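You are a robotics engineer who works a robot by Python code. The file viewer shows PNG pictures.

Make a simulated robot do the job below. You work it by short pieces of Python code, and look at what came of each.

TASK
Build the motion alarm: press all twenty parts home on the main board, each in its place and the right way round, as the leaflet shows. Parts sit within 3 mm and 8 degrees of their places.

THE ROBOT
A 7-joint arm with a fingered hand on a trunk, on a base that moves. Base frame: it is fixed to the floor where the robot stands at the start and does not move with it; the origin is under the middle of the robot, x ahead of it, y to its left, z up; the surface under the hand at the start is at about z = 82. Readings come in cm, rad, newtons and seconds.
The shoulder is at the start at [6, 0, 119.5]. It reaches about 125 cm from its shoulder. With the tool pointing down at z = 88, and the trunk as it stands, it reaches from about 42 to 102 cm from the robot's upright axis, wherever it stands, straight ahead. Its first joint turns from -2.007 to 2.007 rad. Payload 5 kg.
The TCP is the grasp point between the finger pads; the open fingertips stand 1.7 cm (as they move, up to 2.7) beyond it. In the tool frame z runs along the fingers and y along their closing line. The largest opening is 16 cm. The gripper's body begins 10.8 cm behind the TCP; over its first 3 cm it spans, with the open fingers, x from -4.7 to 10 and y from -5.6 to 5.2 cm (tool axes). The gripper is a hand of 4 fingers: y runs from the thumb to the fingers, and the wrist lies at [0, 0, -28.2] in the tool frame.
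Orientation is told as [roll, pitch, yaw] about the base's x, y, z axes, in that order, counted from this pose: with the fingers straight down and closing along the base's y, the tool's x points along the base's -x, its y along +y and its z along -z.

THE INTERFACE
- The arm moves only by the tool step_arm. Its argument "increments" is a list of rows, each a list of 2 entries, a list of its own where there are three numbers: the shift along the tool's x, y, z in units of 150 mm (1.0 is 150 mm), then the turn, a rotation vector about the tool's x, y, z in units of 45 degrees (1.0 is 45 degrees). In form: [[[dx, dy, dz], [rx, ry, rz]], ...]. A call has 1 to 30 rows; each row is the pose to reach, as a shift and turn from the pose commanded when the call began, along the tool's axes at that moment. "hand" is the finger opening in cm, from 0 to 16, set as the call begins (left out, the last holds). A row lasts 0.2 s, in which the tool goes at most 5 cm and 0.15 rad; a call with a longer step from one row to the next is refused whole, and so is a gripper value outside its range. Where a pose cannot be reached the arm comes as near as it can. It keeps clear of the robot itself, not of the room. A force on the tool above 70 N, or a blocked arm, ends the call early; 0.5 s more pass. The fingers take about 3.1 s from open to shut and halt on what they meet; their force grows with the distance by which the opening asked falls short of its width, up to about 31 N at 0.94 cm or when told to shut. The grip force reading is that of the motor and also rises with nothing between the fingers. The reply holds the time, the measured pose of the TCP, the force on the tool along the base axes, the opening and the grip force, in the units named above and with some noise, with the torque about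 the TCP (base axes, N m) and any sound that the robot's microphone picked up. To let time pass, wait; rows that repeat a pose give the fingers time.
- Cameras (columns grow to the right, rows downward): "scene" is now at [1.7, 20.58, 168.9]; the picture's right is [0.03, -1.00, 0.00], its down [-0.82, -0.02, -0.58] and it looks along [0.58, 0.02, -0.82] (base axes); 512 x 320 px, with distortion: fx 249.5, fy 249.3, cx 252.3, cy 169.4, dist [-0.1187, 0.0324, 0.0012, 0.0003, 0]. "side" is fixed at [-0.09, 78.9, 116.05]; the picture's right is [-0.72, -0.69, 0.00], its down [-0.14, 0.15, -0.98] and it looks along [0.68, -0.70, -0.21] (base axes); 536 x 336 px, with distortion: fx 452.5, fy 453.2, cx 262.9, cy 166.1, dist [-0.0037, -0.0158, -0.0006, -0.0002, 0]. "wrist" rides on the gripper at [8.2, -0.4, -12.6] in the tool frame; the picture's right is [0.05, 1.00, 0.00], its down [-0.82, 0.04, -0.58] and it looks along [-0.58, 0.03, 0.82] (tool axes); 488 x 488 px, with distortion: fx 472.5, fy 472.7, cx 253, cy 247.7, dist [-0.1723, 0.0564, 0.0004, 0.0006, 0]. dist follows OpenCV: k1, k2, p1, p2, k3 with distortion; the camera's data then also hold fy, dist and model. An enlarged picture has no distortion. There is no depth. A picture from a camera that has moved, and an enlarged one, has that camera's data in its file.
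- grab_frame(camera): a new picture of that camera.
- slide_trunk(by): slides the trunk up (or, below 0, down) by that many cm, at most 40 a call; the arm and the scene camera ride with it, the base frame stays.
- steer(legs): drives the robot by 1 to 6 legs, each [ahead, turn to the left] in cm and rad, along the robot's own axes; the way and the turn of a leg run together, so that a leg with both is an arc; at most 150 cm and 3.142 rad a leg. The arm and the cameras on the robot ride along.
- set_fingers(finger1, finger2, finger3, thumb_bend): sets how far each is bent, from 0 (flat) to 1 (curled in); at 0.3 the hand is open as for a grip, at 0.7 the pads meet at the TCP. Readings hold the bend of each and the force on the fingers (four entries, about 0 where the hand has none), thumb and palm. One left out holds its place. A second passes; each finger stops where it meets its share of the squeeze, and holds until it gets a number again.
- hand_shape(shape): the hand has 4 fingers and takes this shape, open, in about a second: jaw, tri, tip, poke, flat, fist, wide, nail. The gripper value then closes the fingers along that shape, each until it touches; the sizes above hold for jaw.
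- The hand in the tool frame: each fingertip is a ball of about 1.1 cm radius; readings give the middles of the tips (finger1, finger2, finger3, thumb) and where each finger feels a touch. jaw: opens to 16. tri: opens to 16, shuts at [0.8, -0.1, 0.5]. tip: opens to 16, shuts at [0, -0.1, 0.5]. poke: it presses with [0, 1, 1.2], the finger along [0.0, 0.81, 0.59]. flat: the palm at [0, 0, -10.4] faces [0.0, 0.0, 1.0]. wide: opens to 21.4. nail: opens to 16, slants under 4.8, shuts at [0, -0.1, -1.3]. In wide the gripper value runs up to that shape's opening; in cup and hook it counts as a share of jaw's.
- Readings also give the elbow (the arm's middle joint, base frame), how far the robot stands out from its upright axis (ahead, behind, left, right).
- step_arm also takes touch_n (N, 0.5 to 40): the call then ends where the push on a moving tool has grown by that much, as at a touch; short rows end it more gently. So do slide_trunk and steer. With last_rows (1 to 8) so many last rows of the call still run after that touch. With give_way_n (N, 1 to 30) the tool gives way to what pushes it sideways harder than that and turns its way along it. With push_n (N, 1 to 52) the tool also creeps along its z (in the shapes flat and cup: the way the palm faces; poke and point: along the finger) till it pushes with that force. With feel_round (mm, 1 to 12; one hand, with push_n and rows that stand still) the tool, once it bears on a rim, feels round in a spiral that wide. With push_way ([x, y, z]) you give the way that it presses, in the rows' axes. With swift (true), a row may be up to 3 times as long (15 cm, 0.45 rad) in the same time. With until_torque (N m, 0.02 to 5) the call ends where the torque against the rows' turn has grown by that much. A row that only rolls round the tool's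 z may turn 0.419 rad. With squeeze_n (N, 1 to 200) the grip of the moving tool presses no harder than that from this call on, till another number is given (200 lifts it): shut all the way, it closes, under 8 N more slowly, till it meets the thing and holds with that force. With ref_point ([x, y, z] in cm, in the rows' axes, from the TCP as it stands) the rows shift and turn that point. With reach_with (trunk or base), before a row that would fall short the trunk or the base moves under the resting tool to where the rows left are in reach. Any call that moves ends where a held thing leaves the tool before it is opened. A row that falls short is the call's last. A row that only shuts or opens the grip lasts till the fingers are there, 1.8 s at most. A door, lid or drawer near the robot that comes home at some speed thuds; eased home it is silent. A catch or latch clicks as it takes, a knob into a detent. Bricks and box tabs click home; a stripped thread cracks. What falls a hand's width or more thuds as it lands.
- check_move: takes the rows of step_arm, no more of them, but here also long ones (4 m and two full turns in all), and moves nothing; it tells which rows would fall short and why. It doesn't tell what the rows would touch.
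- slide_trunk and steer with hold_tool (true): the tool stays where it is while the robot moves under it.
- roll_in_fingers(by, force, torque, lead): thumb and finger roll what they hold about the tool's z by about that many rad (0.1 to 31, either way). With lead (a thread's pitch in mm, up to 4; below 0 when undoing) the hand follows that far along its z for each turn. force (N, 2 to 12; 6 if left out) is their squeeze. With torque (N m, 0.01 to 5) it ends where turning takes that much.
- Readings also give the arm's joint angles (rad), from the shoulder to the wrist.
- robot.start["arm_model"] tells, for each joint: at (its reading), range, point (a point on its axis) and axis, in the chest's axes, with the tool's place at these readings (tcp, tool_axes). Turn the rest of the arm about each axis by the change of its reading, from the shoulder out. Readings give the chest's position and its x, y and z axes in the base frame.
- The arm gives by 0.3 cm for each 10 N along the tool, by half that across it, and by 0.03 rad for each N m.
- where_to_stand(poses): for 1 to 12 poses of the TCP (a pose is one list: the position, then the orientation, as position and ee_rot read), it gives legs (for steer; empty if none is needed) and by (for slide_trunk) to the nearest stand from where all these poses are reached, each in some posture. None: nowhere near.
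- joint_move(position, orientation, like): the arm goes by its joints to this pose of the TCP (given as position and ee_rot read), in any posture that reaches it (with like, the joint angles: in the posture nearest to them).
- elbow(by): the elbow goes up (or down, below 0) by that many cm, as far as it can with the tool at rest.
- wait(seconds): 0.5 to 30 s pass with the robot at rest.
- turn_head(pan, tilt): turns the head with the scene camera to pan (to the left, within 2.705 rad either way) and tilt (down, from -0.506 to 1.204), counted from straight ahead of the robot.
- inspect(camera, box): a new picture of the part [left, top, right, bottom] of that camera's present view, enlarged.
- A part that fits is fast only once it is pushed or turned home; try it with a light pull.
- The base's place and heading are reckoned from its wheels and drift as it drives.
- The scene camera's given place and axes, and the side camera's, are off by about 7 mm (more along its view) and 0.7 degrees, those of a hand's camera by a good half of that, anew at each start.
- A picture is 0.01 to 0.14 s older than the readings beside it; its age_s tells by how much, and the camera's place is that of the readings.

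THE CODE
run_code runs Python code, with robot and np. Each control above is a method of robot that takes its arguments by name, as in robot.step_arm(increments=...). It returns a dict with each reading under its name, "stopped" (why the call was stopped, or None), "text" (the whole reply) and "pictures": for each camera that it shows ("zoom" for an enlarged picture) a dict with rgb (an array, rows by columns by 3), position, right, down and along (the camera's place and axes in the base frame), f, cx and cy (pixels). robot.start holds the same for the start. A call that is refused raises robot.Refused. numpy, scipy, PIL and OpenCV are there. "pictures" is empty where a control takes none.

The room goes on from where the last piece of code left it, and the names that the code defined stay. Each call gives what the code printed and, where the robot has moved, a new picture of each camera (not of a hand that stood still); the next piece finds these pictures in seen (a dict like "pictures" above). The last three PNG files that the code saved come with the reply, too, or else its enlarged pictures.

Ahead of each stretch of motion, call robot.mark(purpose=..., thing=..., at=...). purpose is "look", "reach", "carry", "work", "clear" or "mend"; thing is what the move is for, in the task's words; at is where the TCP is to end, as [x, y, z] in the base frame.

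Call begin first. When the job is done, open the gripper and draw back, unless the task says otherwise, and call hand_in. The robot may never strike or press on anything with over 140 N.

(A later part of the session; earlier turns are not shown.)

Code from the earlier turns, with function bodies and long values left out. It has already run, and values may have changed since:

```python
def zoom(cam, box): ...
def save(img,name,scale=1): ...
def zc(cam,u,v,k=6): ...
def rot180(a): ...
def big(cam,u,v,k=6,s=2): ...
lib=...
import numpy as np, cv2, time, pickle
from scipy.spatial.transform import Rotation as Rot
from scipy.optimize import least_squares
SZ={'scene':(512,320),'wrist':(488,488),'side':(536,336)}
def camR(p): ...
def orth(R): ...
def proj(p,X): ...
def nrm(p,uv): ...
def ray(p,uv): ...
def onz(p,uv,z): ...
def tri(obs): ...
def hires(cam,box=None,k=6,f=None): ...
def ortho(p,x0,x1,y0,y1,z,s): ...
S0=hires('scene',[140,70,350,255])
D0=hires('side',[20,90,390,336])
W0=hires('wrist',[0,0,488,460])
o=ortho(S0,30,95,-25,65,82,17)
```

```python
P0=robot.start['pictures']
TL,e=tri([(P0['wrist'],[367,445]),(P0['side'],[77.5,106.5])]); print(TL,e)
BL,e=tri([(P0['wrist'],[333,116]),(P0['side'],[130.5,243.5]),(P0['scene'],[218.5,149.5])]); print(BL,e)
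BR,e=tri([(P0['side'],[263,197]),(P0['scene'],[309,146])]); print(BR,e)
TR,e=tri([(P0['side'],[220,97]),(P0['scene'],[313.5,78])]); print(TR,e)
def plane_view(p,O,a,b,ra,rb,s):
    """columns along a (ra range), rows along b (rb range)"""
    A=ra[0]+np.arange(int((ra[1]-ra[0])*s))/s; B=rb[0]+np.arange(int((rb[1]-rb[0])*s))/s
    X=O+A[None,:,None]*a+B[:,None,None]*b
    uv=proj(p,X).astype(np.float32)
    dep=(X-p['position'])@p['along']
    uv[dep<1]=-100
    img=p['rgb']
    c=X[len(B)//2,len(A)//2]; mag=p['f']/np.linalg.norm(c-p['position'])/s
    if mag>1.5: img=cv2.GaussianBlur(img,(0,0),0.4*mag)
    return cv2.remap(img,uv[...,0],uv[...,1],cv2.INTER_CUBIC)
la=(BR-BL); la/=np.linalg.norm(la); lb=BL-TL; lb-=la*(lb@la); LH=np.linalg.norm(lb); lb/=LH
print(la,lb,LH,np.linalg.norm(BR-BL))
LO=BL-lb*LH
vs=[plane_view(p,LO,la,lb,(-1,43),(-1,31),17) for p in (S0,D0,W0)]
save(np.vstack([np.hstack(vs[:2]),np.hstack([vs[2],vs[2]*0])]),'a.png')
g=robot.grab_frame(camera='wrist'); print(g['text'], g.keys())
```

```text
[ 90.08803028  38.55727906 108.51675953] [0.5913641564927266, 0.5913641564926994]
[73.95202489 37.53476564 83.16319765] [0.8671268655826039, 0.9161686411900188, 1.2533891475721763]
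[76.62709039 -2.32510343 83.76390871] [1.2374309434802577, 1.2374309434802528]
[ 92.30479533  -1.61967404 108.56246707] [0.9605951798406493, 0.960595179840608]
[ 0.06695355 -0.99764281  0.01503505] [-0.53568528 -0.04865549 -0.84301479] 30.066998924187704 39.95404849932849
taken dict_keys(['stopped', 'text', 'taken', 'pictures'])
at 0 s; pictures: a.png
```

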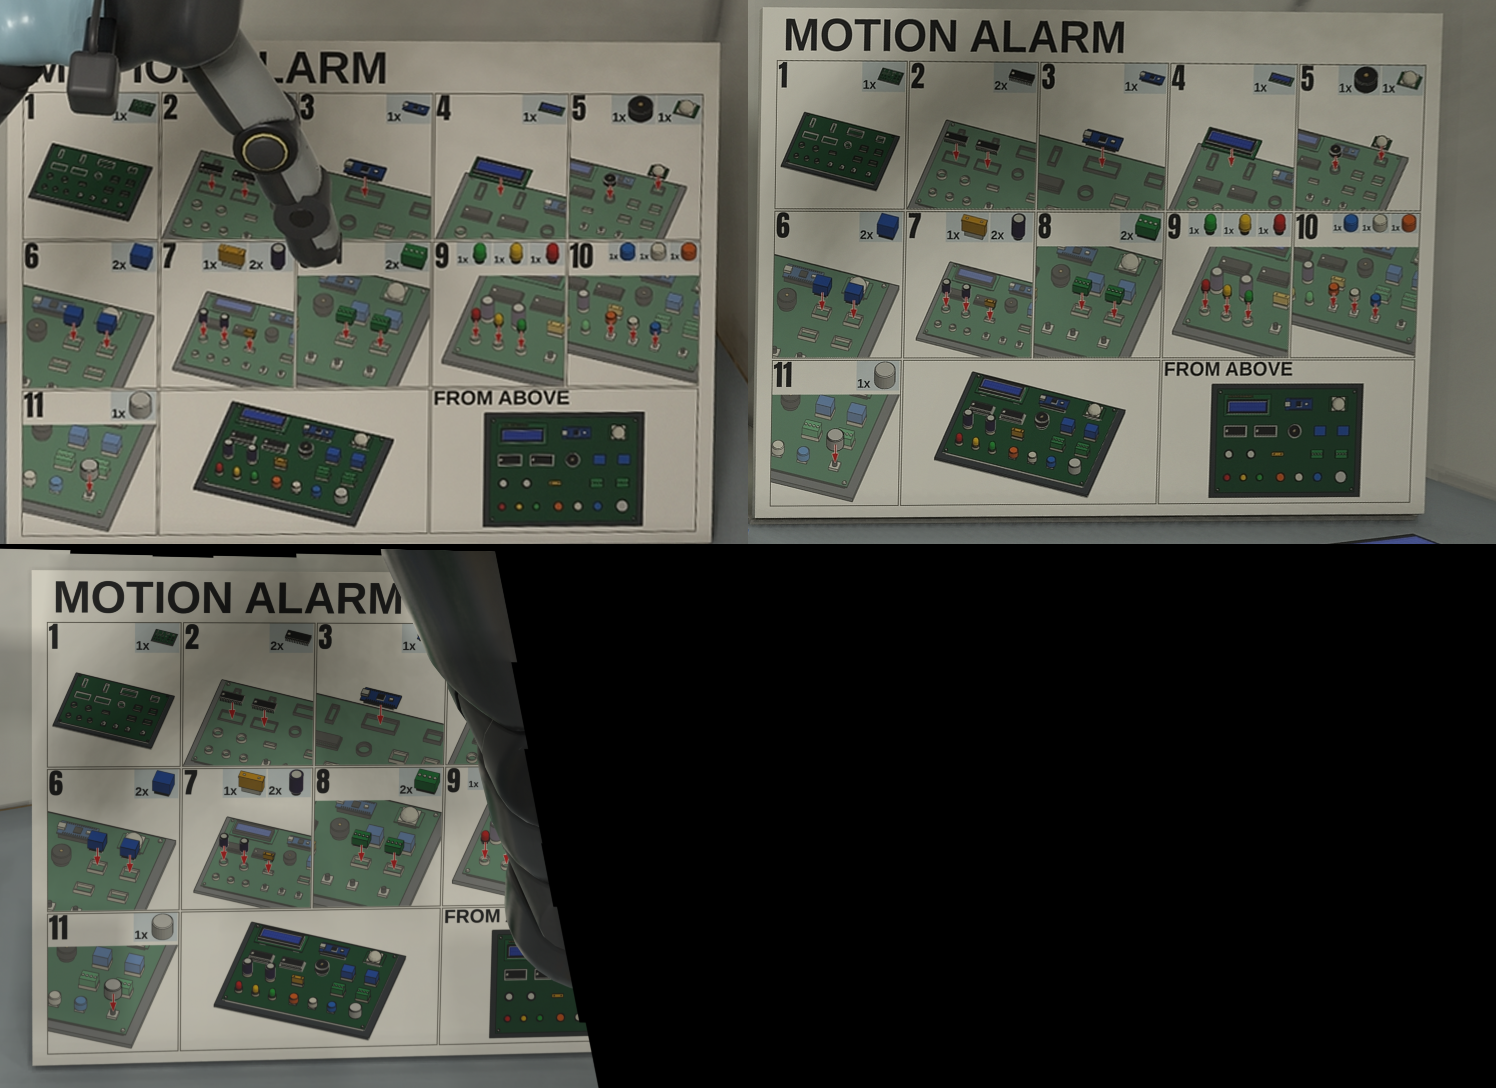

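```python
lib2 = r'''
PICS={}; MATCH=[]; LM={}
CAL={'scene':np.zeros(6),'side':np.zeros(6),'wrist':np.zeros(6)}
PP={}   # per picture corrections
PL={'leaf':None,'board':83.0,'table':82.0}
def applyc(p,c):
    R=orth(camR(p)); q=dict(p)
    q['position']=p['position']+c[:3]@R
    R2=Rot.from_rotvec(c[3:]).as_matrix().T@R
    q['right'],q['down'],q['along']=R2
    return q
def C(n,cal=None,pp=None):
    p=PICS[n] if isinstance(n,str) else n
    cal=cal or CAL; pp=PP if pp is None else pp
    c=cal[p['cam']].copy()
    if isinstance(n,str) and n in pp: c=c+pp[n]
    return applyc(p,c)
def plane_frame(name,pl=None):
    pl=pl or PL
    if name=='leaf':
        v=pl['leaf']; n=np.array([-1,v[0],v[1]]); n=n/np.linalg.norm(n)
        O=np.array([v[2],18,95.]); a=np.cross([0,0,1.],n); a/=np.linalg.norm(a); b=np.cross(a,n)
        return O,a,b,n
    return np.array([0,0,pl[name]]),np.array([0,-1.,0]),np.array([-1.,0,0]),np.array([0,0,1.])
def onplane(p,uv,O,n):
    d=ray(p,uv); t=((O-p['position'])@n)/(d@n); return p['position']+d*t[...,None]
def gray(a): return cv2.cvtColor(a,cv2.COLOR_RGB2GRAY).astype(np.float32)
def hp(g,s=6):
    m=cv2.GaussianBlur(g,(0,0),s); d=g-m
    return d/(m+10)
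def match_plane(na,nb,name,ra,rb,s=25,win=14,step=20,sift=True,search=4,mask=None,minc=0.85,add=True,mintex=0.03,tol=1.0,blur=0.9):
    O,a,b,n=plane_frame(name); A,B=C(na),C(nb)
    ia,ib=plane_view(A,O,a,b,ra,rb,s),plane_view(B,O,a,b,ra,rb,s)
    ga,gb=gray(ia),gray(ib); H=np.eye(3)
    if sift:
        sf=cv2.SIFT_create(contrastThreshold=0.02)
        ka,da=sf.detectAndCompute(ga.astype(np.uint8),None); kb,db=sf.detectAndCompute(gb.astype(np.uint8),None)
        ms=[m for m,m2 in cv2.BFMatcher().knnMatch(da,db,k=2) if m.distance<0.8*m2.distance and np.hypot(*np.subtract(ka[m.queryIdx].pt,kb[m.trainIdx].pt))<5*s]
        H,inl=cv2.findHomography(np.float32([ka[m.queryIdx].pt for m in ms]),np.float32([kb[m.trainIdx].pt for m in ms]),cv2.RANSAC,2.0)
        gb=cv2.warpPerspective(gb,H,gb.shape[::-1],flags=cv2.INTER_CUBIC|cv2.WARP_INVERSE_MAP)
    ha,hb=hp(cv2.GaussianBlur(ga,(0,0),blur)),hp(cv2.GaussianBlur(gb,(0,0),blur))
    pa,pb=[],[]
    m_=win+search+1
    for y in range(m_,ga.shape[0]-m_,step):
        for x in range(m_,ga.shape[1]-m_,step):
            if mask is not None and not mask(O+(ra[0]+x/s)*a+(rb[0]+y/s)*b): continue
            t=ha[y-win:y+win+1,x-win:x+win+1]
            if t.std()<mintex or ga[y-win:y+win+1,x-win:x+win+1].min()<=0: continue
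            gx,gy=np.gradient(t); M=np.array([[np.sum(gx*gx),np.sum(gx*gy)],[np.sum(gx*gy),np.sum(gy*gy)]]); ev=np.linalg.eigvalsh(M)
            if ev[0]<0.2*ev[1]: continue
            r=cv2.matchTemplate(hb[y-win-search:y+win+search+1,x-win-search:x+win+search+1],t,cv2.TM_CCOEFF_NORMED)
            j,i=np.unravel_index(r.argmax(),r.shape)
            if r[j,i]<minc or j in(0,2*search) or i in (0,2*search): continue
            w=r[j-1:j+2,i-1:i+2].astype(float)
            g=np.array([w[1,2]-w[1,0],w[2,1]-w[0,1]])/2
            Hs=np.array([[w[1,2]+w[1,0]-2*w[1,1],(w[2,2]+w[0,0]-w[0,2]-w[2,0])/4],[0,w[2,1]+w[0,1]-2*w[1,1]]]); Hs[1,0]=Hs[0,1]
            d=-np.linalg.solve(Hs,g)
            if abs(d).max()>1: continue
            pa.append([x,y]); pb.append([x+i-search+d[0],y+j-search+d[1]])
    if len(pa)<5: print('few',na,nb,len(pa)); return None
    pa=np.array(pa,float); pb=cv2.perspectiveTransform(np.array(pb,float)[None],H)[0]
    H2,inl=cv2.findHomography(pa,pb,cv2.RANSAC,tol); inl=inl[:,0]>0
    pa,pb=pa[inl],pb[inl]
    toX=lambda q:O+(ra[0]+q[:,:1]/s)*a+(rb[0]+q[:,1:]/s)*b
    m=(na,nb,name,proj(A,toX(pa)),proj(B,toX(pb)))
    print('match',na,nb,name,len(pa),'of',len(inl),'mean shift cm',((pb-pa).mean(0)/s).round(3))
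    if add:
        MATCH[:]=[k for k in MATCH if k[:3]!=m[:3]]; MATCH.append(m)
    return m
EXTRA=[]
def solve(verbose=True,sp=0.03,sr=0.0008):
    names=sorted({m[0] for m in MATCH}|{m[1] for m in MATCH}|{n for o in LM.values() for n in o})
    pn=[n for n in names if PICS[n]['cam']=='wrist' or (PICS[n]['cam']=='scene' and n!='S0')]
    def unpack(x):
        cal={k:x[6*i:6*i+6] for i,k in enumerate(['scene','side','wrist'])}
        pl={'leaf':x[18:21],'board':x[21],'table':x[22]}
        pp={n:x[23+6*i:29+6*i] for i,n in enumerate(pn)}
        return cal,pl,pp
    x0=np.concatenate([CAL['scene'],CAL['side'],CAL['wrist'],PL['leaf'],[PL['board'],PL['table']]]+[PP.get(n,np.zeros(6)) for n in pn])
    def res(x,det=False):
        cal,pl,pp=unpack(x); cs={n:C(n,cal,pp) for n in names}; out=[]; info=[]
        for na,nb,name,ua,ub in MATCH:
            O,a,b,n=plane_frame(name,pl); A,B=cs[na],cs[nb]
            X=onplane(A,ua,O,n); Y=onplane(B,ub,O,n)
            da=np.linalg.norm(X-A['position'],axis=1).mean(); db=np.linalg.norm(Y-B['position'],axis=1).mean()
            sg=np.hypot(np.hypot(da/A['f'],db/B['f'])*0.35,0.004)
            d=(X-Y); d=np.stack([d@a,d@b],1)
            out.append(d.ravel()/sg*min(1,np.sqrt(40/len(ua)))); info.append((na,nb,name,len(ua),np.sqrt((d**2).mean()).round(4)))
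        for k,o in LM.items():
            ob=[(cs[n],uv) for n,uv in o.items()]
            X,e=tri(ob)
            if k.startswith('t_'): out.append([(X[2]-pl['table'])/0.05])
            for p,uv in ob: out.append((proj(p,X)-uv)/(1.0 if p['cam']!='wrist' else 3.0))
            info.append((k,X.round(2),np.round(e,3)))
        for k,(st,sa) in {'scene':(0.7,0.012),'side':(0.7,0.012),'wrist':(0.4,0.007)}.items():
            out.append(cal[k]/np.array([st,st,st*1.5,sa,sa,sa]))
        for n in pn: out.append(pp[n]/np.array([sp]*3+[sr]*3))
        out.append([(pl['table']-82)/1.0])
        for f in EXTRA: out.append(f(cal,pl,cs))
        if det: return info
        return np.concatenate([np.ravel(o) for o in out])
    xs=np.concatenate([[1,1,1,.02,.02,.02]*3,[.02,.02,1,1,1],[.1,.1,.1,.002,.002,.002]*len(pn)])
    r=least_squares(res,x0,x_scale=xs,loss='soft_l1',f_scale=2.0,max_nfev=40)
    cal,pl,pp=unpack(r.x); CAL.update(cal); PL.update(pl); PP.update(pp)
    sd=np.sqrt(np.diag(np.linalg.pinv(r.jac.T@r.jac)))
    if verbose:
        for i in res(r.x,True): print(i)
    for i,k in enumerate(['scene','side','wrist']): print(k,CAL[k].round(4),'sd',sd[6*i:6*i+6].round(4))
    print(PL,'cost',r.cost)
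    if verbose:
        for n in pn: print(n,PP[n].round(4))
'''
open('lib2.py','w').write(lib2); exec(lib2)
np.set_printoptions(suppress=True,linewidth=200)
PICS.update(S0=S0,D0=D0,W0=W0)
n=np.cross(la,lb); n=n/-n[0]; print(n)
PL['leaf']=np.array([n[1],n[2],0.]); PL['leaf'][2]=BL[0]+n[1]*(18-BL[1])+n[2]*(95-BL[2])
print(plane_frame('leaf'))
match_plane('S0','D0','leaf',(-22,22),(-17,17),s=18,win=12,step=16,minc=0.75)
match_plane('W0','D0','leaf',(-22,22),(-17,17),s=25)
match_plane('W0','S0','leaf',(-22,22),(-17,17),s=18,win=12,step=16,minc=0.75)
O,a,b,n=plane_frame('board')
vs=[plane_view(C(p),O,a,b,(-65,-27),(-65,-33),20) for p in ('S0','D0')]
save(np.hstack(vs),'a.png')
```

```text
[-1.         -0.0574853   0.63875778]
(array([82.63583639, 18.        , 95.        ]), array([ 0.05739056, -0.9983518 ,  0.        ]), array([-0.53679402, -0.03085777, -0.84314885]), array([-0.84175917, -0.04838878,  0.53768022]))
match S0 D0 leaf 695 of 699 mean shift cm [-0.811 -1.724]
match W0 D0 leaf 514 of 514 mean shift cm [-1.499 -0.565]
match W0 S0 leaf 394 of 394 mean shift cm [-1.046  1.243]
at 0 s; pictures: a.png
```

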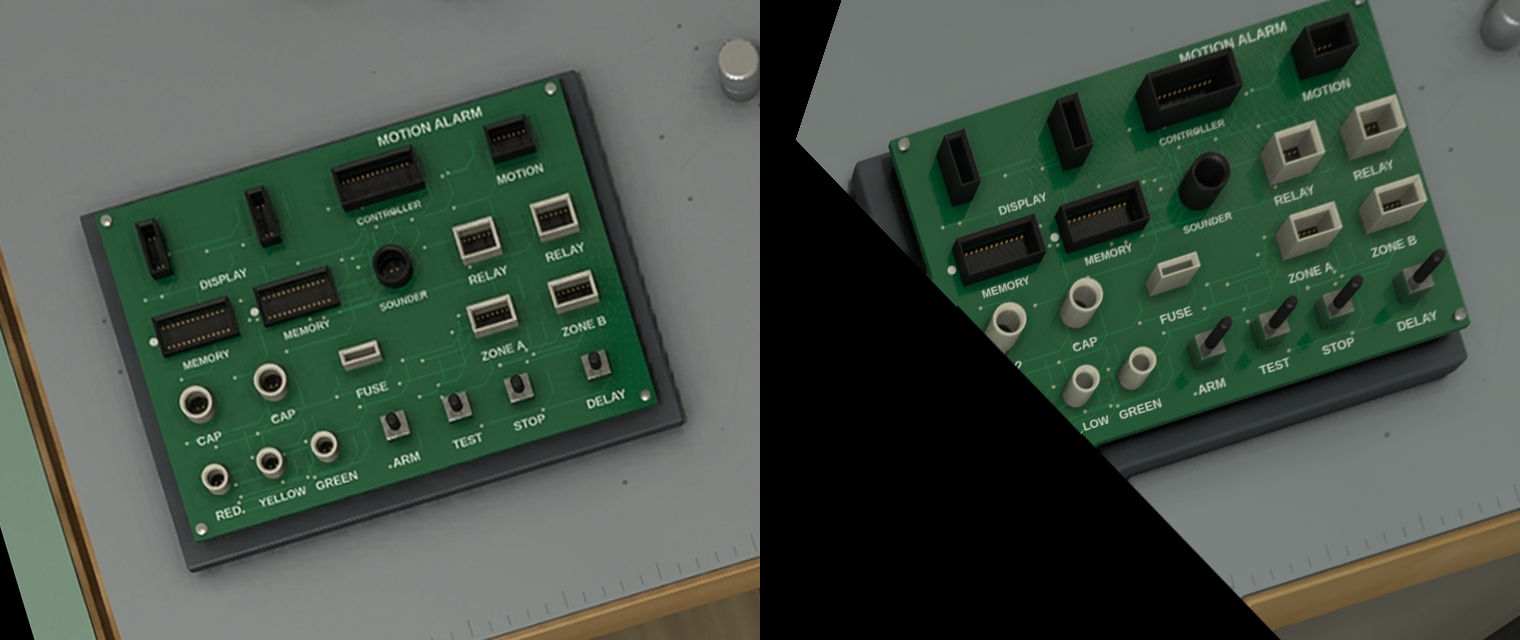

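```python
match_plane('S0','D0','board',(-65,-27),(-65,-33),s=22,win=8,step=7,minc=0.8)
solve()
O,a,b,n=plane_frame('table')
vs=[plane_view(C(p),O,a,b,(-60,0),(-90,-36),12) for p in ('S0','D0','W0')]
save(np.vstack([np.hstack(vs[:2]),np.hstack([vs[2],vs[0]//2+vs[1]//2])]),'a.png')
```

```text
match S0 D0 board 883 of 964 mean shift cm [ 2.208 -3.848]
('S0', 'D0', 'leaf', 695, np.float64(0.0083))
('W0', 'D0', 'leaf', 514, np.float64(0.0049))
('W0', 'S0', 'leaf', 394, np.float64(0.0074))
('S0', 'D0', 'board', 883, np.float64(0.0102))
scene [ 0.1046 -0.7837  0.38    0.006   0.0136 -0.0042] sd [0.3939 0.395  0.7291 0.0021 0.003  0.0042]
side [ 0.4114  0.5774 -0.2292 -0.0016  0.0093  0.0048] sd [0.444  0.5094 0.7342 0.0005 0.005  0.0013]
wrist [ 0.0721 -0.012  -0.243  -0.0076 -0.0073 -0.0056] sd [0.3478 0.3537 0.4806 0.0015 0.0031 0.0042]
{'leaf': array([-0.0966388 ,  0.57976579, 83.99832576]), 'board': np.float64(83.45714688763641), 'table': np.float64(82.0)} cost 20.392471464234816
W0 [ 0.0004 -0.0001 -0.0006 -0.0001 -0.0001 -0.0001]
at 0 s; pictures: a.png
```

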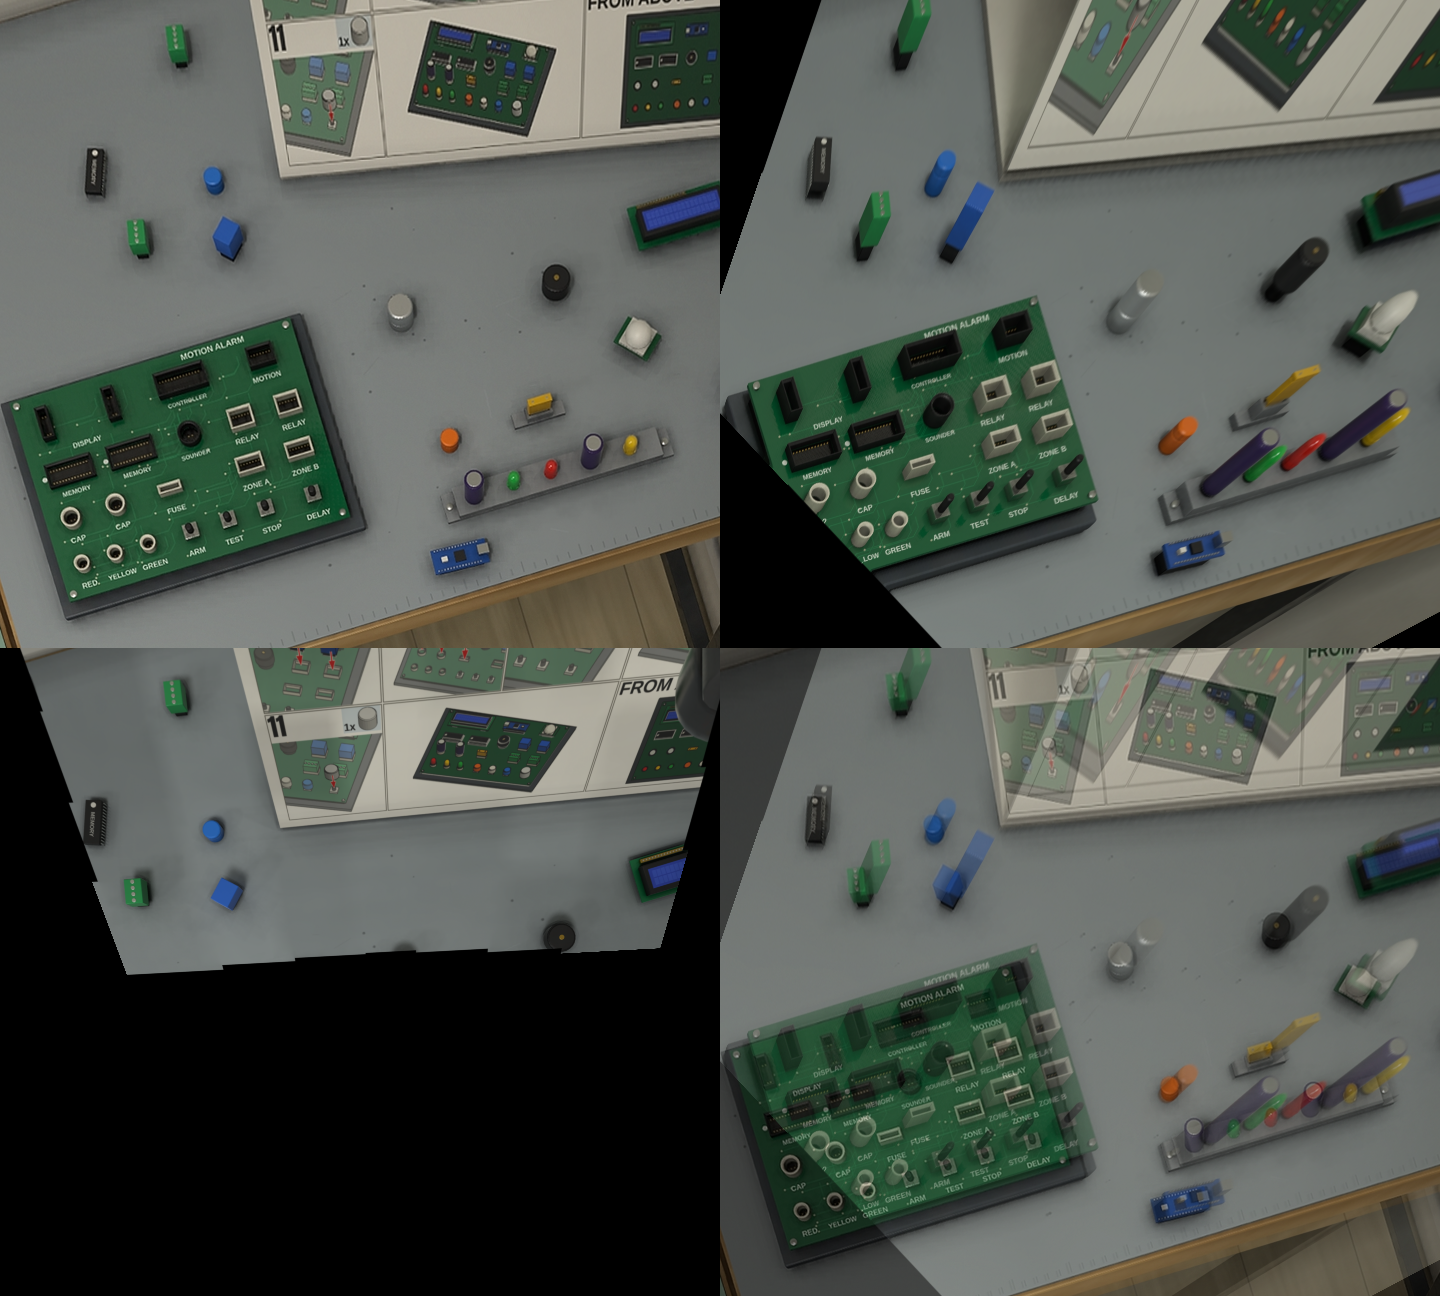

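```python
lib3 = r'''
R0=np.diag([-1.,1,-1])
def Rrpy(rpy): return Rot.from_euler('xyz',rpy).as_matrix()@R0
def Ryaw(deg): return Rrpy([0,0,np.radians(deg)])
def rpy_of(R): return Rot.from_matrix(R@R0).as_euler('xyz')
ST={}; LOG=[]
def note(r,show=True):
    ST['r']=r; ST['p']=np.array(r['position'],float); ST['R']=Rrpy(r['ee_rot']); LOG.append({k:v for k,v in r.items() if k!='pictures'})
    if show:
        std={'stopped','text','clock','position','ee_rot','ft_force','ft_torque','gripper_width','grasp_force','shape','bend','finger forces','fingertips','joint angles','elbow','trunk travel left (down, up)','robot x, y, heading','stands out','chest position','chest axes','head pan, tilt','pictures'}
        print('t',r['clock'],'p',r['position'],'rpy',np.degrees(r['ee_rot']).round(2),'F',r['ft_force'],'T',r['ft_torque'],'w',r['gripper_width'],'g',r['grasp_force'],'ff',r['finger forces'],'tips',r['fingertips'][1],r['fingertips'][3],'stop',r['stopped'],{k:v for k,v in r.items() if k not in std})
    return r
'''
open('lib3.py','w').write(lib3); exec(lib3)
robot.mark(purpose='reach',thing='memory chip',at=[74,53.4,90])
r=note(robot.hand_shape(shape='nail')); print(r['text'])
H1=hires('side',[90,0,260,110]); save(H1['rgb'],'a.png')
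```

```text
t 0.9 p [67.81, 28.78, 114.45] rpy [-0.06  0.   -0.06] F [-0.4, 0.3, -0.1] T [0.01, 0.0, -0.03] w 15.98 g 0.1 ff [0.0, 0.0, 0.1, 0.0, 0.1, 0.0] tips [-0.06, 9.05, 0.7] [-0.06, -9.32, 0.4] stop None {}
clock: 0.9
position: [67.81, 28.78, 114.45]
ee_rot: [-0.001, 0.0, -0.001]
ft_force: [-0.4, 0.3, -0.1]
ft_torque: [0.01, 0.0, -0.03]
gripper_width: 15.98
grasp_force: 0.1
shape: nail
bend: [0.01, 0.3, 0.01, 0.25]
finger forces: [0.0, 0.0, 0.1, 0.0, 0.1, 0.0]
fingertips: [[3.07, 12.44, -1.35], [-0.06, 9.05, 0.7], [-3.04, 12.32, -1.43], [-0.06, -9.32, 0.4]]
joint angles: [-0.115, 0.497, 0.435, 1.637, -0.232, 1.059, -0.951]
elbow: [32.91, 4.99, 161.44]
trunk travel left (down, up): [-55.0, 44.0]
robot x, y, heading: [0.49, -0.13, 0.004]
stands out: [74.4, 31.0, 42.6, 35.0]
chest position: [0.01, 0.02, 119.53]
chest axes: [[1.0, 0.0, -0.0001], [0.0, 1.0, -0.0002], [0.0001, 0.0002, 1.0]]
head pan, tilt: [0.03, 0.958]
at 1 s; pictures: scene, wrist, side, a.png
```

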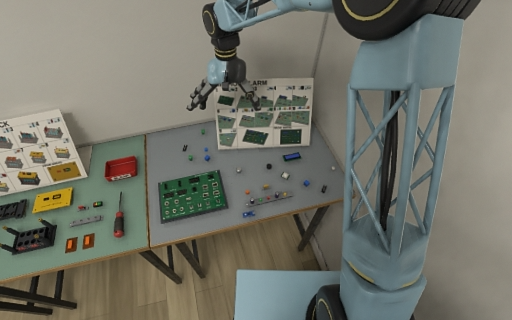

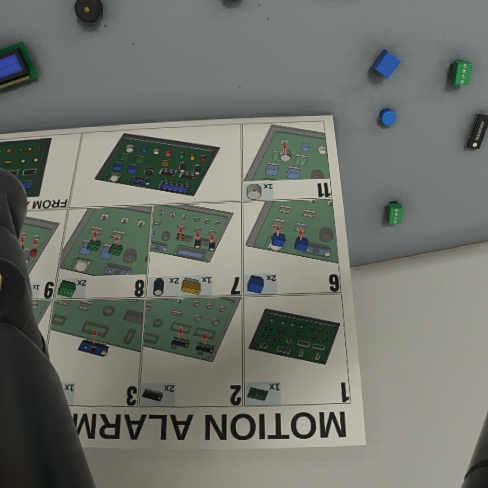

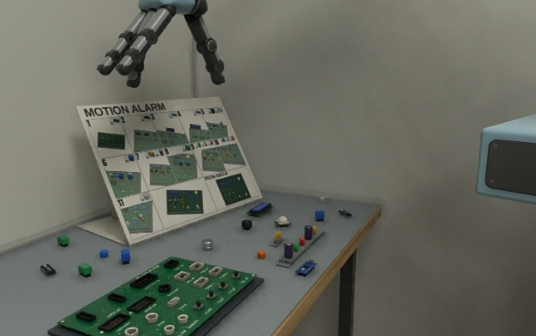

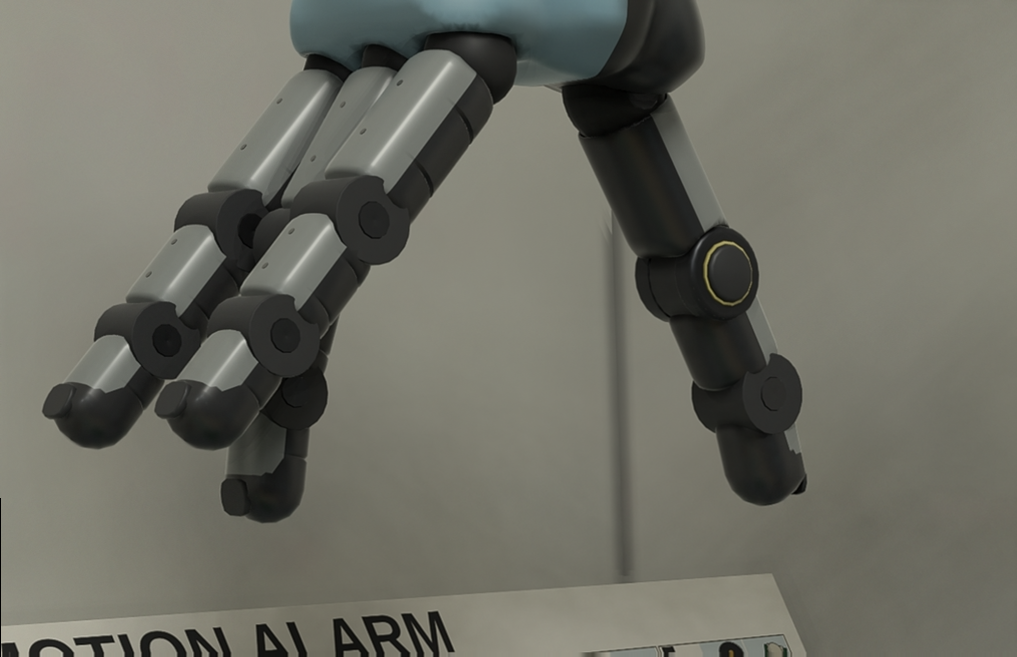

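```python
lib4 = r'''
def crop(p,X,half,out=480,bright=1.0):
    """virtual camera crop around X, half size in cm; returns picture dict"""
    if isinstance(p,str): p=C(p)
    X=np.asarray(X,float); d=X-p['position']; dist=np.linalg.norm(d); d/=dist
    up=np.array([0,0,1.]); r=np.cross(d,up)
    if np.linalg.norm(r)<0.15: r=-p['right'] if p.get('cam')=='wrist' else p['right']; r=r-d*(r@d)
    r/=np.linalg.norm(r); dn=np.cross(d,r)
    q=dict(position=p['position'],right=r,down=dn,along=d,f=out/2/half*dist,cx=(out-1)/2,cy=(out-1)/2,cam=p.get('cam'))
    U,V=np.meshgrid(np.arange(out),np.arange(out))
    uv=proj(p,p['position']+ray(q,np.stack([U,V],-1))*dist).astype(np.float32)
    img=p['rgb']; mag=p['f']/q['f']
    if mag>1.5: img=cv2.GaussianBlur(img,(0,0),0.35*mag)
    q['rgb']=cv2.remap(img,uv[...,0],uv[...,1],cv2.INTER_CUBIC)
    if bright!=1: q['rgb']=(255*(q['rgb']/255.)**(1/bright)).astype(np.uint8)
    return q
def ticks(img,step=50):
    img=img.copy()
    for i in range(0,img.shape[1],step):
        cv2.line(img,(i,0),(i,6),(255,255,0),1)
        if i%(2*step)==0: cv2.putText(img,str(i),(i+2,18),0,0.4,(255,255,0),1)
    for i in range(0,img.shape[0],step):
        cv2.line(img,(0,i),(6,i),(255,255,0),1)
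        if i%(2*step)==0 and i: cv2.putText(img,str(i),(8,i+4),0,0.4,(255,255,0),1)
    return img
def grid(ims,n):
    ims=list(ims)
    while len(ims)%n: ims.append(ims[0]*0)
    return np.vstack([np.hstack(ims[i:i+n]) for i in range(0,len(ims),n)])
def Rz(deg): return Rot.from_euler('z',deg,degrees=True).as_matrix()
def box_edges(L,W,z0,z1,cx=0,cy=0):
    c=np.array([[L/2,W/2],[-L/2,W/2],[-L/2,-W/2],[L/2,-W/2]])+[cx,cy]; E=[]
    for i in range(4):
        a,b=c[i],c[(i+1)%4]
        E+=[[[*a,z1],[*b,z1]]]
        if z0!=z1: E+=[[[*a,z0],[*b,z0]],[[*a,z0],[*a,z1]]]
    return E
def circ_edges(D,z,cx=0,cy=0,n=32):
    t=np.linspace(0,2*np.pi,n+1); P=np.stack([cx+D/2*np.cos(t),cy+D/2*np.sin(t),np.full_like(t,z)],1)
    return [[P[i],P[i+1]] for i in range(n)]
def draw(q,E,pos=(0,0,0),R=np.eye(3),col=(255,0,255),img=None):
    img=q['rgb'].copy() if img is None else img
    if np.isscalar(R): R=Rz(R)
    uv=proj(q,np.asarray(E,float)@R.T+np.asarray(pos,float))
    for a,b in uv: cv2.line(img,tuple(np.round(a*16).astype(int).tolist()),tuple(np.round(b*16).astype(int).tolist()),col,1,cv2.LINE_AA,4)
    return img
def topv(p,X,yaw=0,half=2.5,out=480,bright=1.0,g=0.5):
    """top view about X in the plane z=X[2]; right = direction yaw"""
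    if isinstance(p,str): p=C(p)
    a=Rz(yaw)[:,0]; b=-Rz(yaw)[:,1]; s=out/2/half
    im=plane_view(p,np.asarray(X,float),a,b,(-half,half+1e-6),(-half,half+1e-6),s)
    if bright!=1: im=(255*(im/255.)**(1/bright)).astype(np.uint8)
    im=np.ascontiguousarray(im)
    if g:
        for i in np.arange(-int(half/g),int(half/g)+1):
            for j in np.arange(-int(half/g),int(half/g)+1):
                c=(int(round(out/2+i*g*s)),int(round(out/2+j*g*s)))
                cv2.drawMarker(im,c,(255,0,255) if (i==0 or j==0) else (255,255,0),cv2.MARKER_CROSS,5 if (i or j) else 13,1)
    return im
'''
open('lib4.py','w').write(lib4); exec(lib4)
X=np.array([74.6,52.2,82.9])
save(grid([topv(n,X,0,3,bright=1.4) for n in ('S0','D0','W0')]+[ticks(crop(n,X,3,bright=1.4)['rgb']) for n in ('S0','D0','W0')],3),'a.png')
```

```text
at 1 s; pictures: a.png
```

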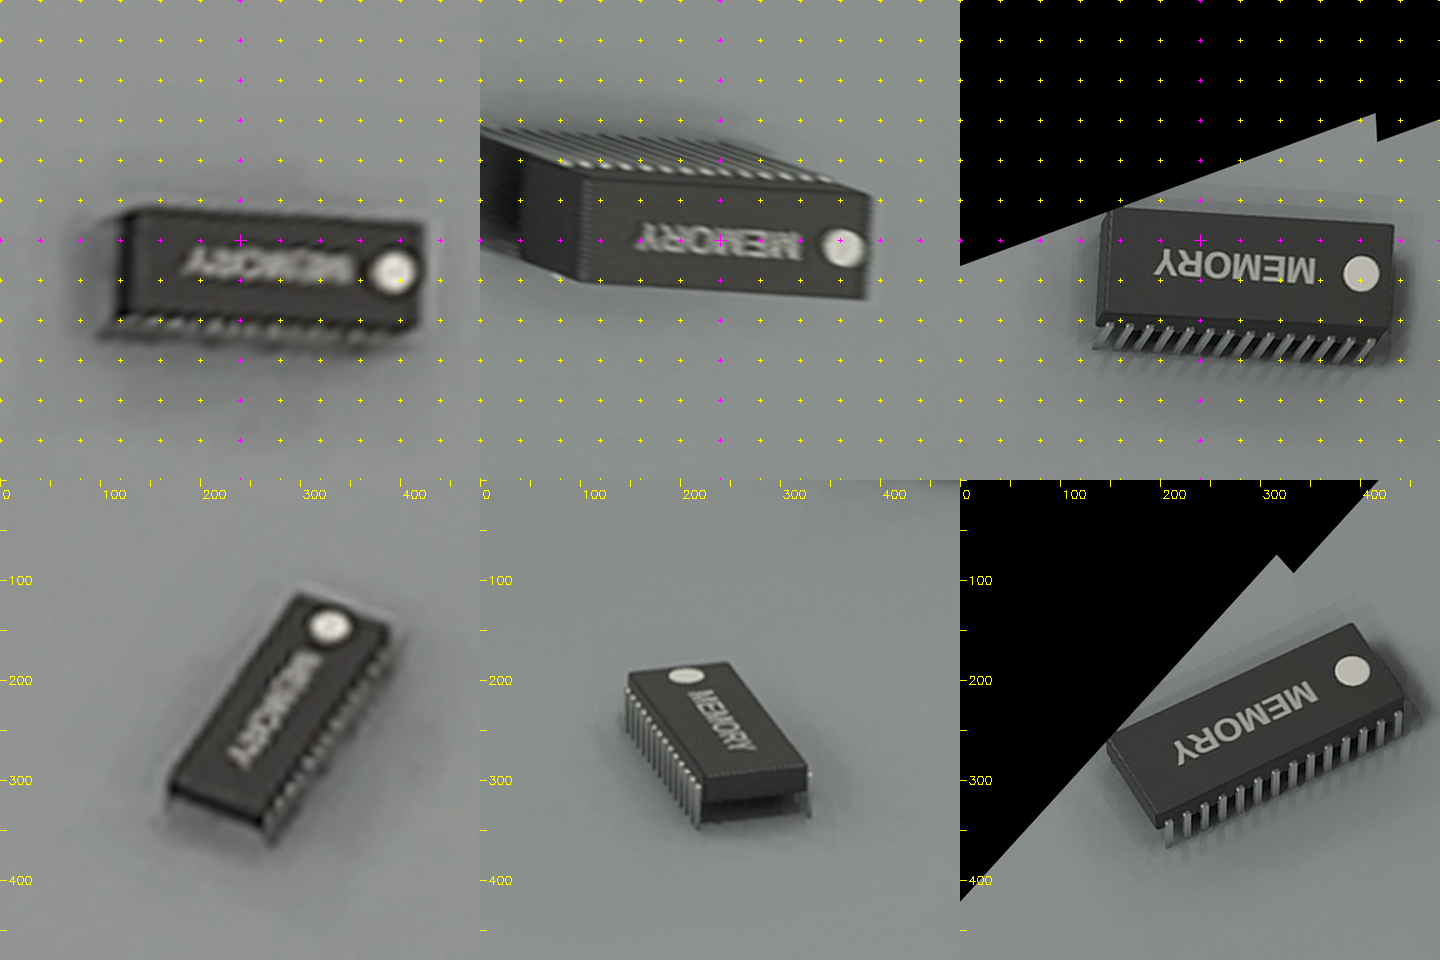

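```python
lib5 = r'''
from scipy.interpolate import BSpline
def yaw_of(R): return np.degrees(rpy_of(R)[2])
def profile(N,acc=0.3):
    t=np.arange(1,N+1)/N; v=1/(1-acc)
    return np.where(t<acc,v*t*t/(2*acc),np.where(t>1-acc,1-v*(1-t)**2/(2*acc),v*(t-acc/2)))
def curve(P):
    P=np.asarray(P,float); k=min(2,len(P)-1); n=len(P)
    kn=np.r_[[0]*k,np.linspace(0,1,n-k+1),[1]*k]
    Q=BSpline(kn,P,k)(np.linspace(0,1,400)); return Q
def plan(pos,yaw=None,via=(),tilt=None,vmax=4.0,wmax=0.14,nmin=2,turn=(0,1),dyaw=None,acc=0.3,p0=None,R0_=None):
    """smooth path from the present pose; tilt=(about tool x, about tool y) deg at the end; returns list of (pos,R)"""
    p0=ST['p'] if p0 is None else p0; Rs=ST['R'] if R0_ is None else R0_
    Q=curve([p0,*via,pos]); s=np.r_[0,np.cumsum(np.linalg.norm(np.diff(Q,axis=0),axis=1))]; L=s[-1]
    y0=yaw_of(Rs); t0=Rot.from_matrix(Ryaw(y0).T@Rs).as_rotvec()
    if yaw is None: yaw=y0
    dy=(yaw-y0+180)%360-180 if dyaw is None else dyaw+((yaw-y0-dyaw+180)%360-180)
    t1=np.radians([*(tilt if tilt is not None else (0,0)),0])
    for N in range(nmin,200):
        f=profile(N,acc); g=np.clip((f-turn[0])/(turn[1]-turn[0]),0,1)
        ps=np.stack([np.interp(f*L,s,Q[:,i]) for i in range(3)],1) if L>1e-6 else np.tile(pos,(N,1))
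        Rr=[Ryaw(y0+dy*a)@Rot.from_rotvec(t0+(t1-t0)*a).as_matrix() for a in g]
        dp=np.linalg.norm(np.diff(np.vstack([p0,ps]),axis=0),axis=1).max()
        dr=max(Rot.from_matrix(a.T@b).magnitude() for a,b in zip([Rs]+Rr[:-1],Rr))
        if dp<=vmax and dr<=wmax: break
    return list(zip(ps,Rr))
def rows_of(path,p0=None,Rs=None):
    p0=ST['p'] if p0 is None else p0; Rs=ST['R'] if Rs is None else Rs
    rows=[]; prev=np.zeros(3)
    for p,R in path:
        rv=Rot.from_matrix(Rs.T@R).as_rotvec(); n=np.linalg.norm(rv)
        if n>1e-6:
            alt=rv*(1-2*np.pi/n)
            if np.linalg.norm(alt-prev)<np.linalg.norm(rv-prev): rv=alt
        prev=rv
        rows.append([((Rs.T@(p-p0))/15).tolist(),(rv/(np.pi/4)).tolist()])
    return rows
def run(path,hold=0,show=True,**kw):
    path=list(path)+[path[-1]]*hold
    while path:
        k=len(path) if len(path)<=30 else (len(path)+1)//2 if len(path)<=60 else 30
        r=note(robot.step_arm(increments=rows_of(path[:k]),**kw),show); path=path[k:]
        kw.pop('hand',None)
        if r['stopped']: break
    return r
def check(path):
    r=robot.check_move(increments=rows_of(path[::max(1,len(path)//15)][:-1]+[path[-1]])); print(r['text'])
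def rel(steps,show=True,**kw):
    """base-frame shifts from the commanded pose, no turn"""
    rows=[[((ST['R'].T@np.asarray(d,float))/15).tolist(),[0,0,0]] for d in steps]
    return note(robot.step_arm(increments=rows,**kw),show)
def snap(name,cam='wrist',box=None,k=6,around=None,half=None):
    if around is not None:
        g=robot.grab_frame(camera=cam)['pictures'][cam]; g['cam']=cam; q=C(g)
        c=proj(q,around); h=half*g['f']/np.linalg.norm(np.asarray(around)-q['position']); W,H=SZ[cam]
        box=[max(0,c[0]-h),max(0,c[1]-h),min(W,c[0]+h),min(H,c[1]+h)]
    p=hires(cam,box,k); p['tcp']=ST['p'].copy(); p['Rt']=ST['R'].copy(); p['tips']=np.array(ST['r']['fingertips']); PICS[name]=p
    return p
'''
open('lib5.py','w').write(lib5); exec(lib5)
X=np.array([74.6,52.2,82.9])
def t2w(X,yaw,half,uv,out=480): 
    s=out/2/half; return np.asarray(X)+Rz(yaw)@np.array([(uv[0]-out/2)/s,-(uv[1]-out/2)/s,0])
LM['dot1']={n:proj(C(n),t2w(X,0,3,uv)) for n,uv in [('S0',(394,272)),('D0',(363,247)),('W0',(401,273))]}
print(tri([(C(n),uv) for n,uv in LM['dot1'].items()]))
path=plan([75.0,51.9,88.5],-3.5,via=[[73,50,106]]); print(len(path)); check(path)
robot.mark(purpose='reach',thing='memory chip',at=[75.0,51.9,88.5])
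r=run(path,hand=2.6,hold=1)
print(r['text'])
```

```text
(array([76.71817176, 51.90398986, 82.65813881]), [0.02112938029423569, 0.00792815966503209, 0.01613766748381666])
14
every row is in reach
fingertips at the last pose, as now bent (base frame): [[72.7, 64.4, 89.9], [75.5, 60.8, 87.8], [78.7, 64.0, 89.9], [74.4, 42.6, 88.1]]
t 4.4 p [74.93, 51.95, 88.46] rpy [ 0.   -0.17 -3.61] F [0.0, 0.0, 0.3] T [0.0, -0.01, -0.01] w 2.5 g 0.0 ff [0.0, 0.1, 0.0, 0.0, 0.0, 0.1] tips [-0.01, 2.31, -1.22] [0.02, -2.47, -1.37] stop None {"joints allow a turn about the tool's z of": [4.189, -2.618]}
clock: 4.4
position: [74.93, 51.95, 88.46]
ee_rot: [0.0, -0.003, -0.063]
ft_force: [0.0, 0.0, 0.3]
ft_torque: [0.0, -0.01, -0.01]
gripper_width: 2.5
grasp_force: 0.0
shape: nail
bend: [0.02, 0.69, 0.02, 0.54]
finger forces: [0.0, 0.1, 0.0, 0.0, 0.0, 0.1]
fingertips: [[3.07, 12.44, -1.35], [-0.01, 2.31, -1.22], [-3.04, 12.32, -1.43], [0.02, -2.47, -1.37]]
joint angles: [-0.482, 1.1, 0.328, 1.103, -0.353, 0.988, -0.674]
elbow: [46.44, 22.5, 138.52]
joints allow a turn about the tool's z of: [4.189, -2.618]
trunk travel left (down, up): [-55.0, 44.0]
robot x, y, heading: [0.49, -0.13, 0.004]
stands out: [81.6, 31.0, 66.0, 35.0]
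chest position: [0.01, 0.04, 119.53]
chest axes: [[1.0, 0.0, -0.0001], [0.0, 1.0, -0.0003], [0.0001, 0.0003, 1.0]]
head pan, tilt: [0.03, 0.958]
at 4 s; pictures: scene, wrist, side
```

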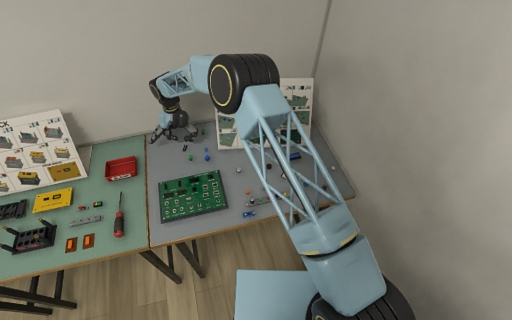

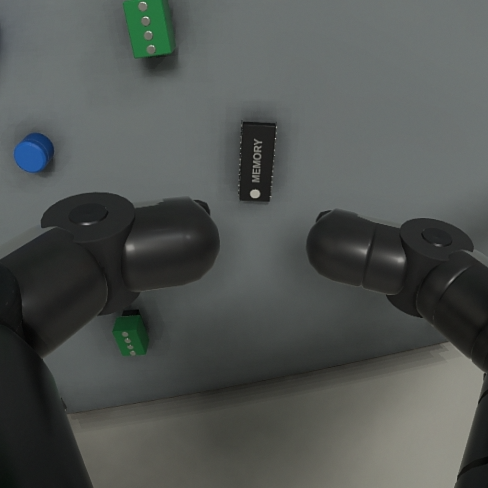

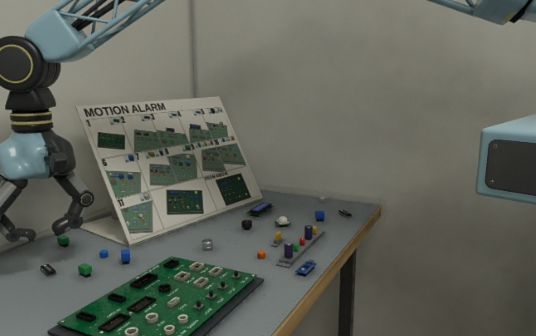

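```python
W1=snap('W1'); D1=snap('D1','side',[0,170,130,290]); S1=snap('S1','scene',[140,100,225,170])
print((W1['position']-ST['p'])@ST['R'], (W0['position']-np.array([67.81,28.77,114.45]))@Rrpy([-0.001,0,-0.001]))
save(D1['rgb'],'a.png',1.6); save(W1['rgb'],'b.png',0.42); save(S1['rgb'],'c.png',2)
```

```text
[  8.16552636  -0.52749767 -12.5245529 ] [  8.32950584  -0.5107095  -12.37949548]
at 4 s; pictures: a.png, b.png, c.png
```

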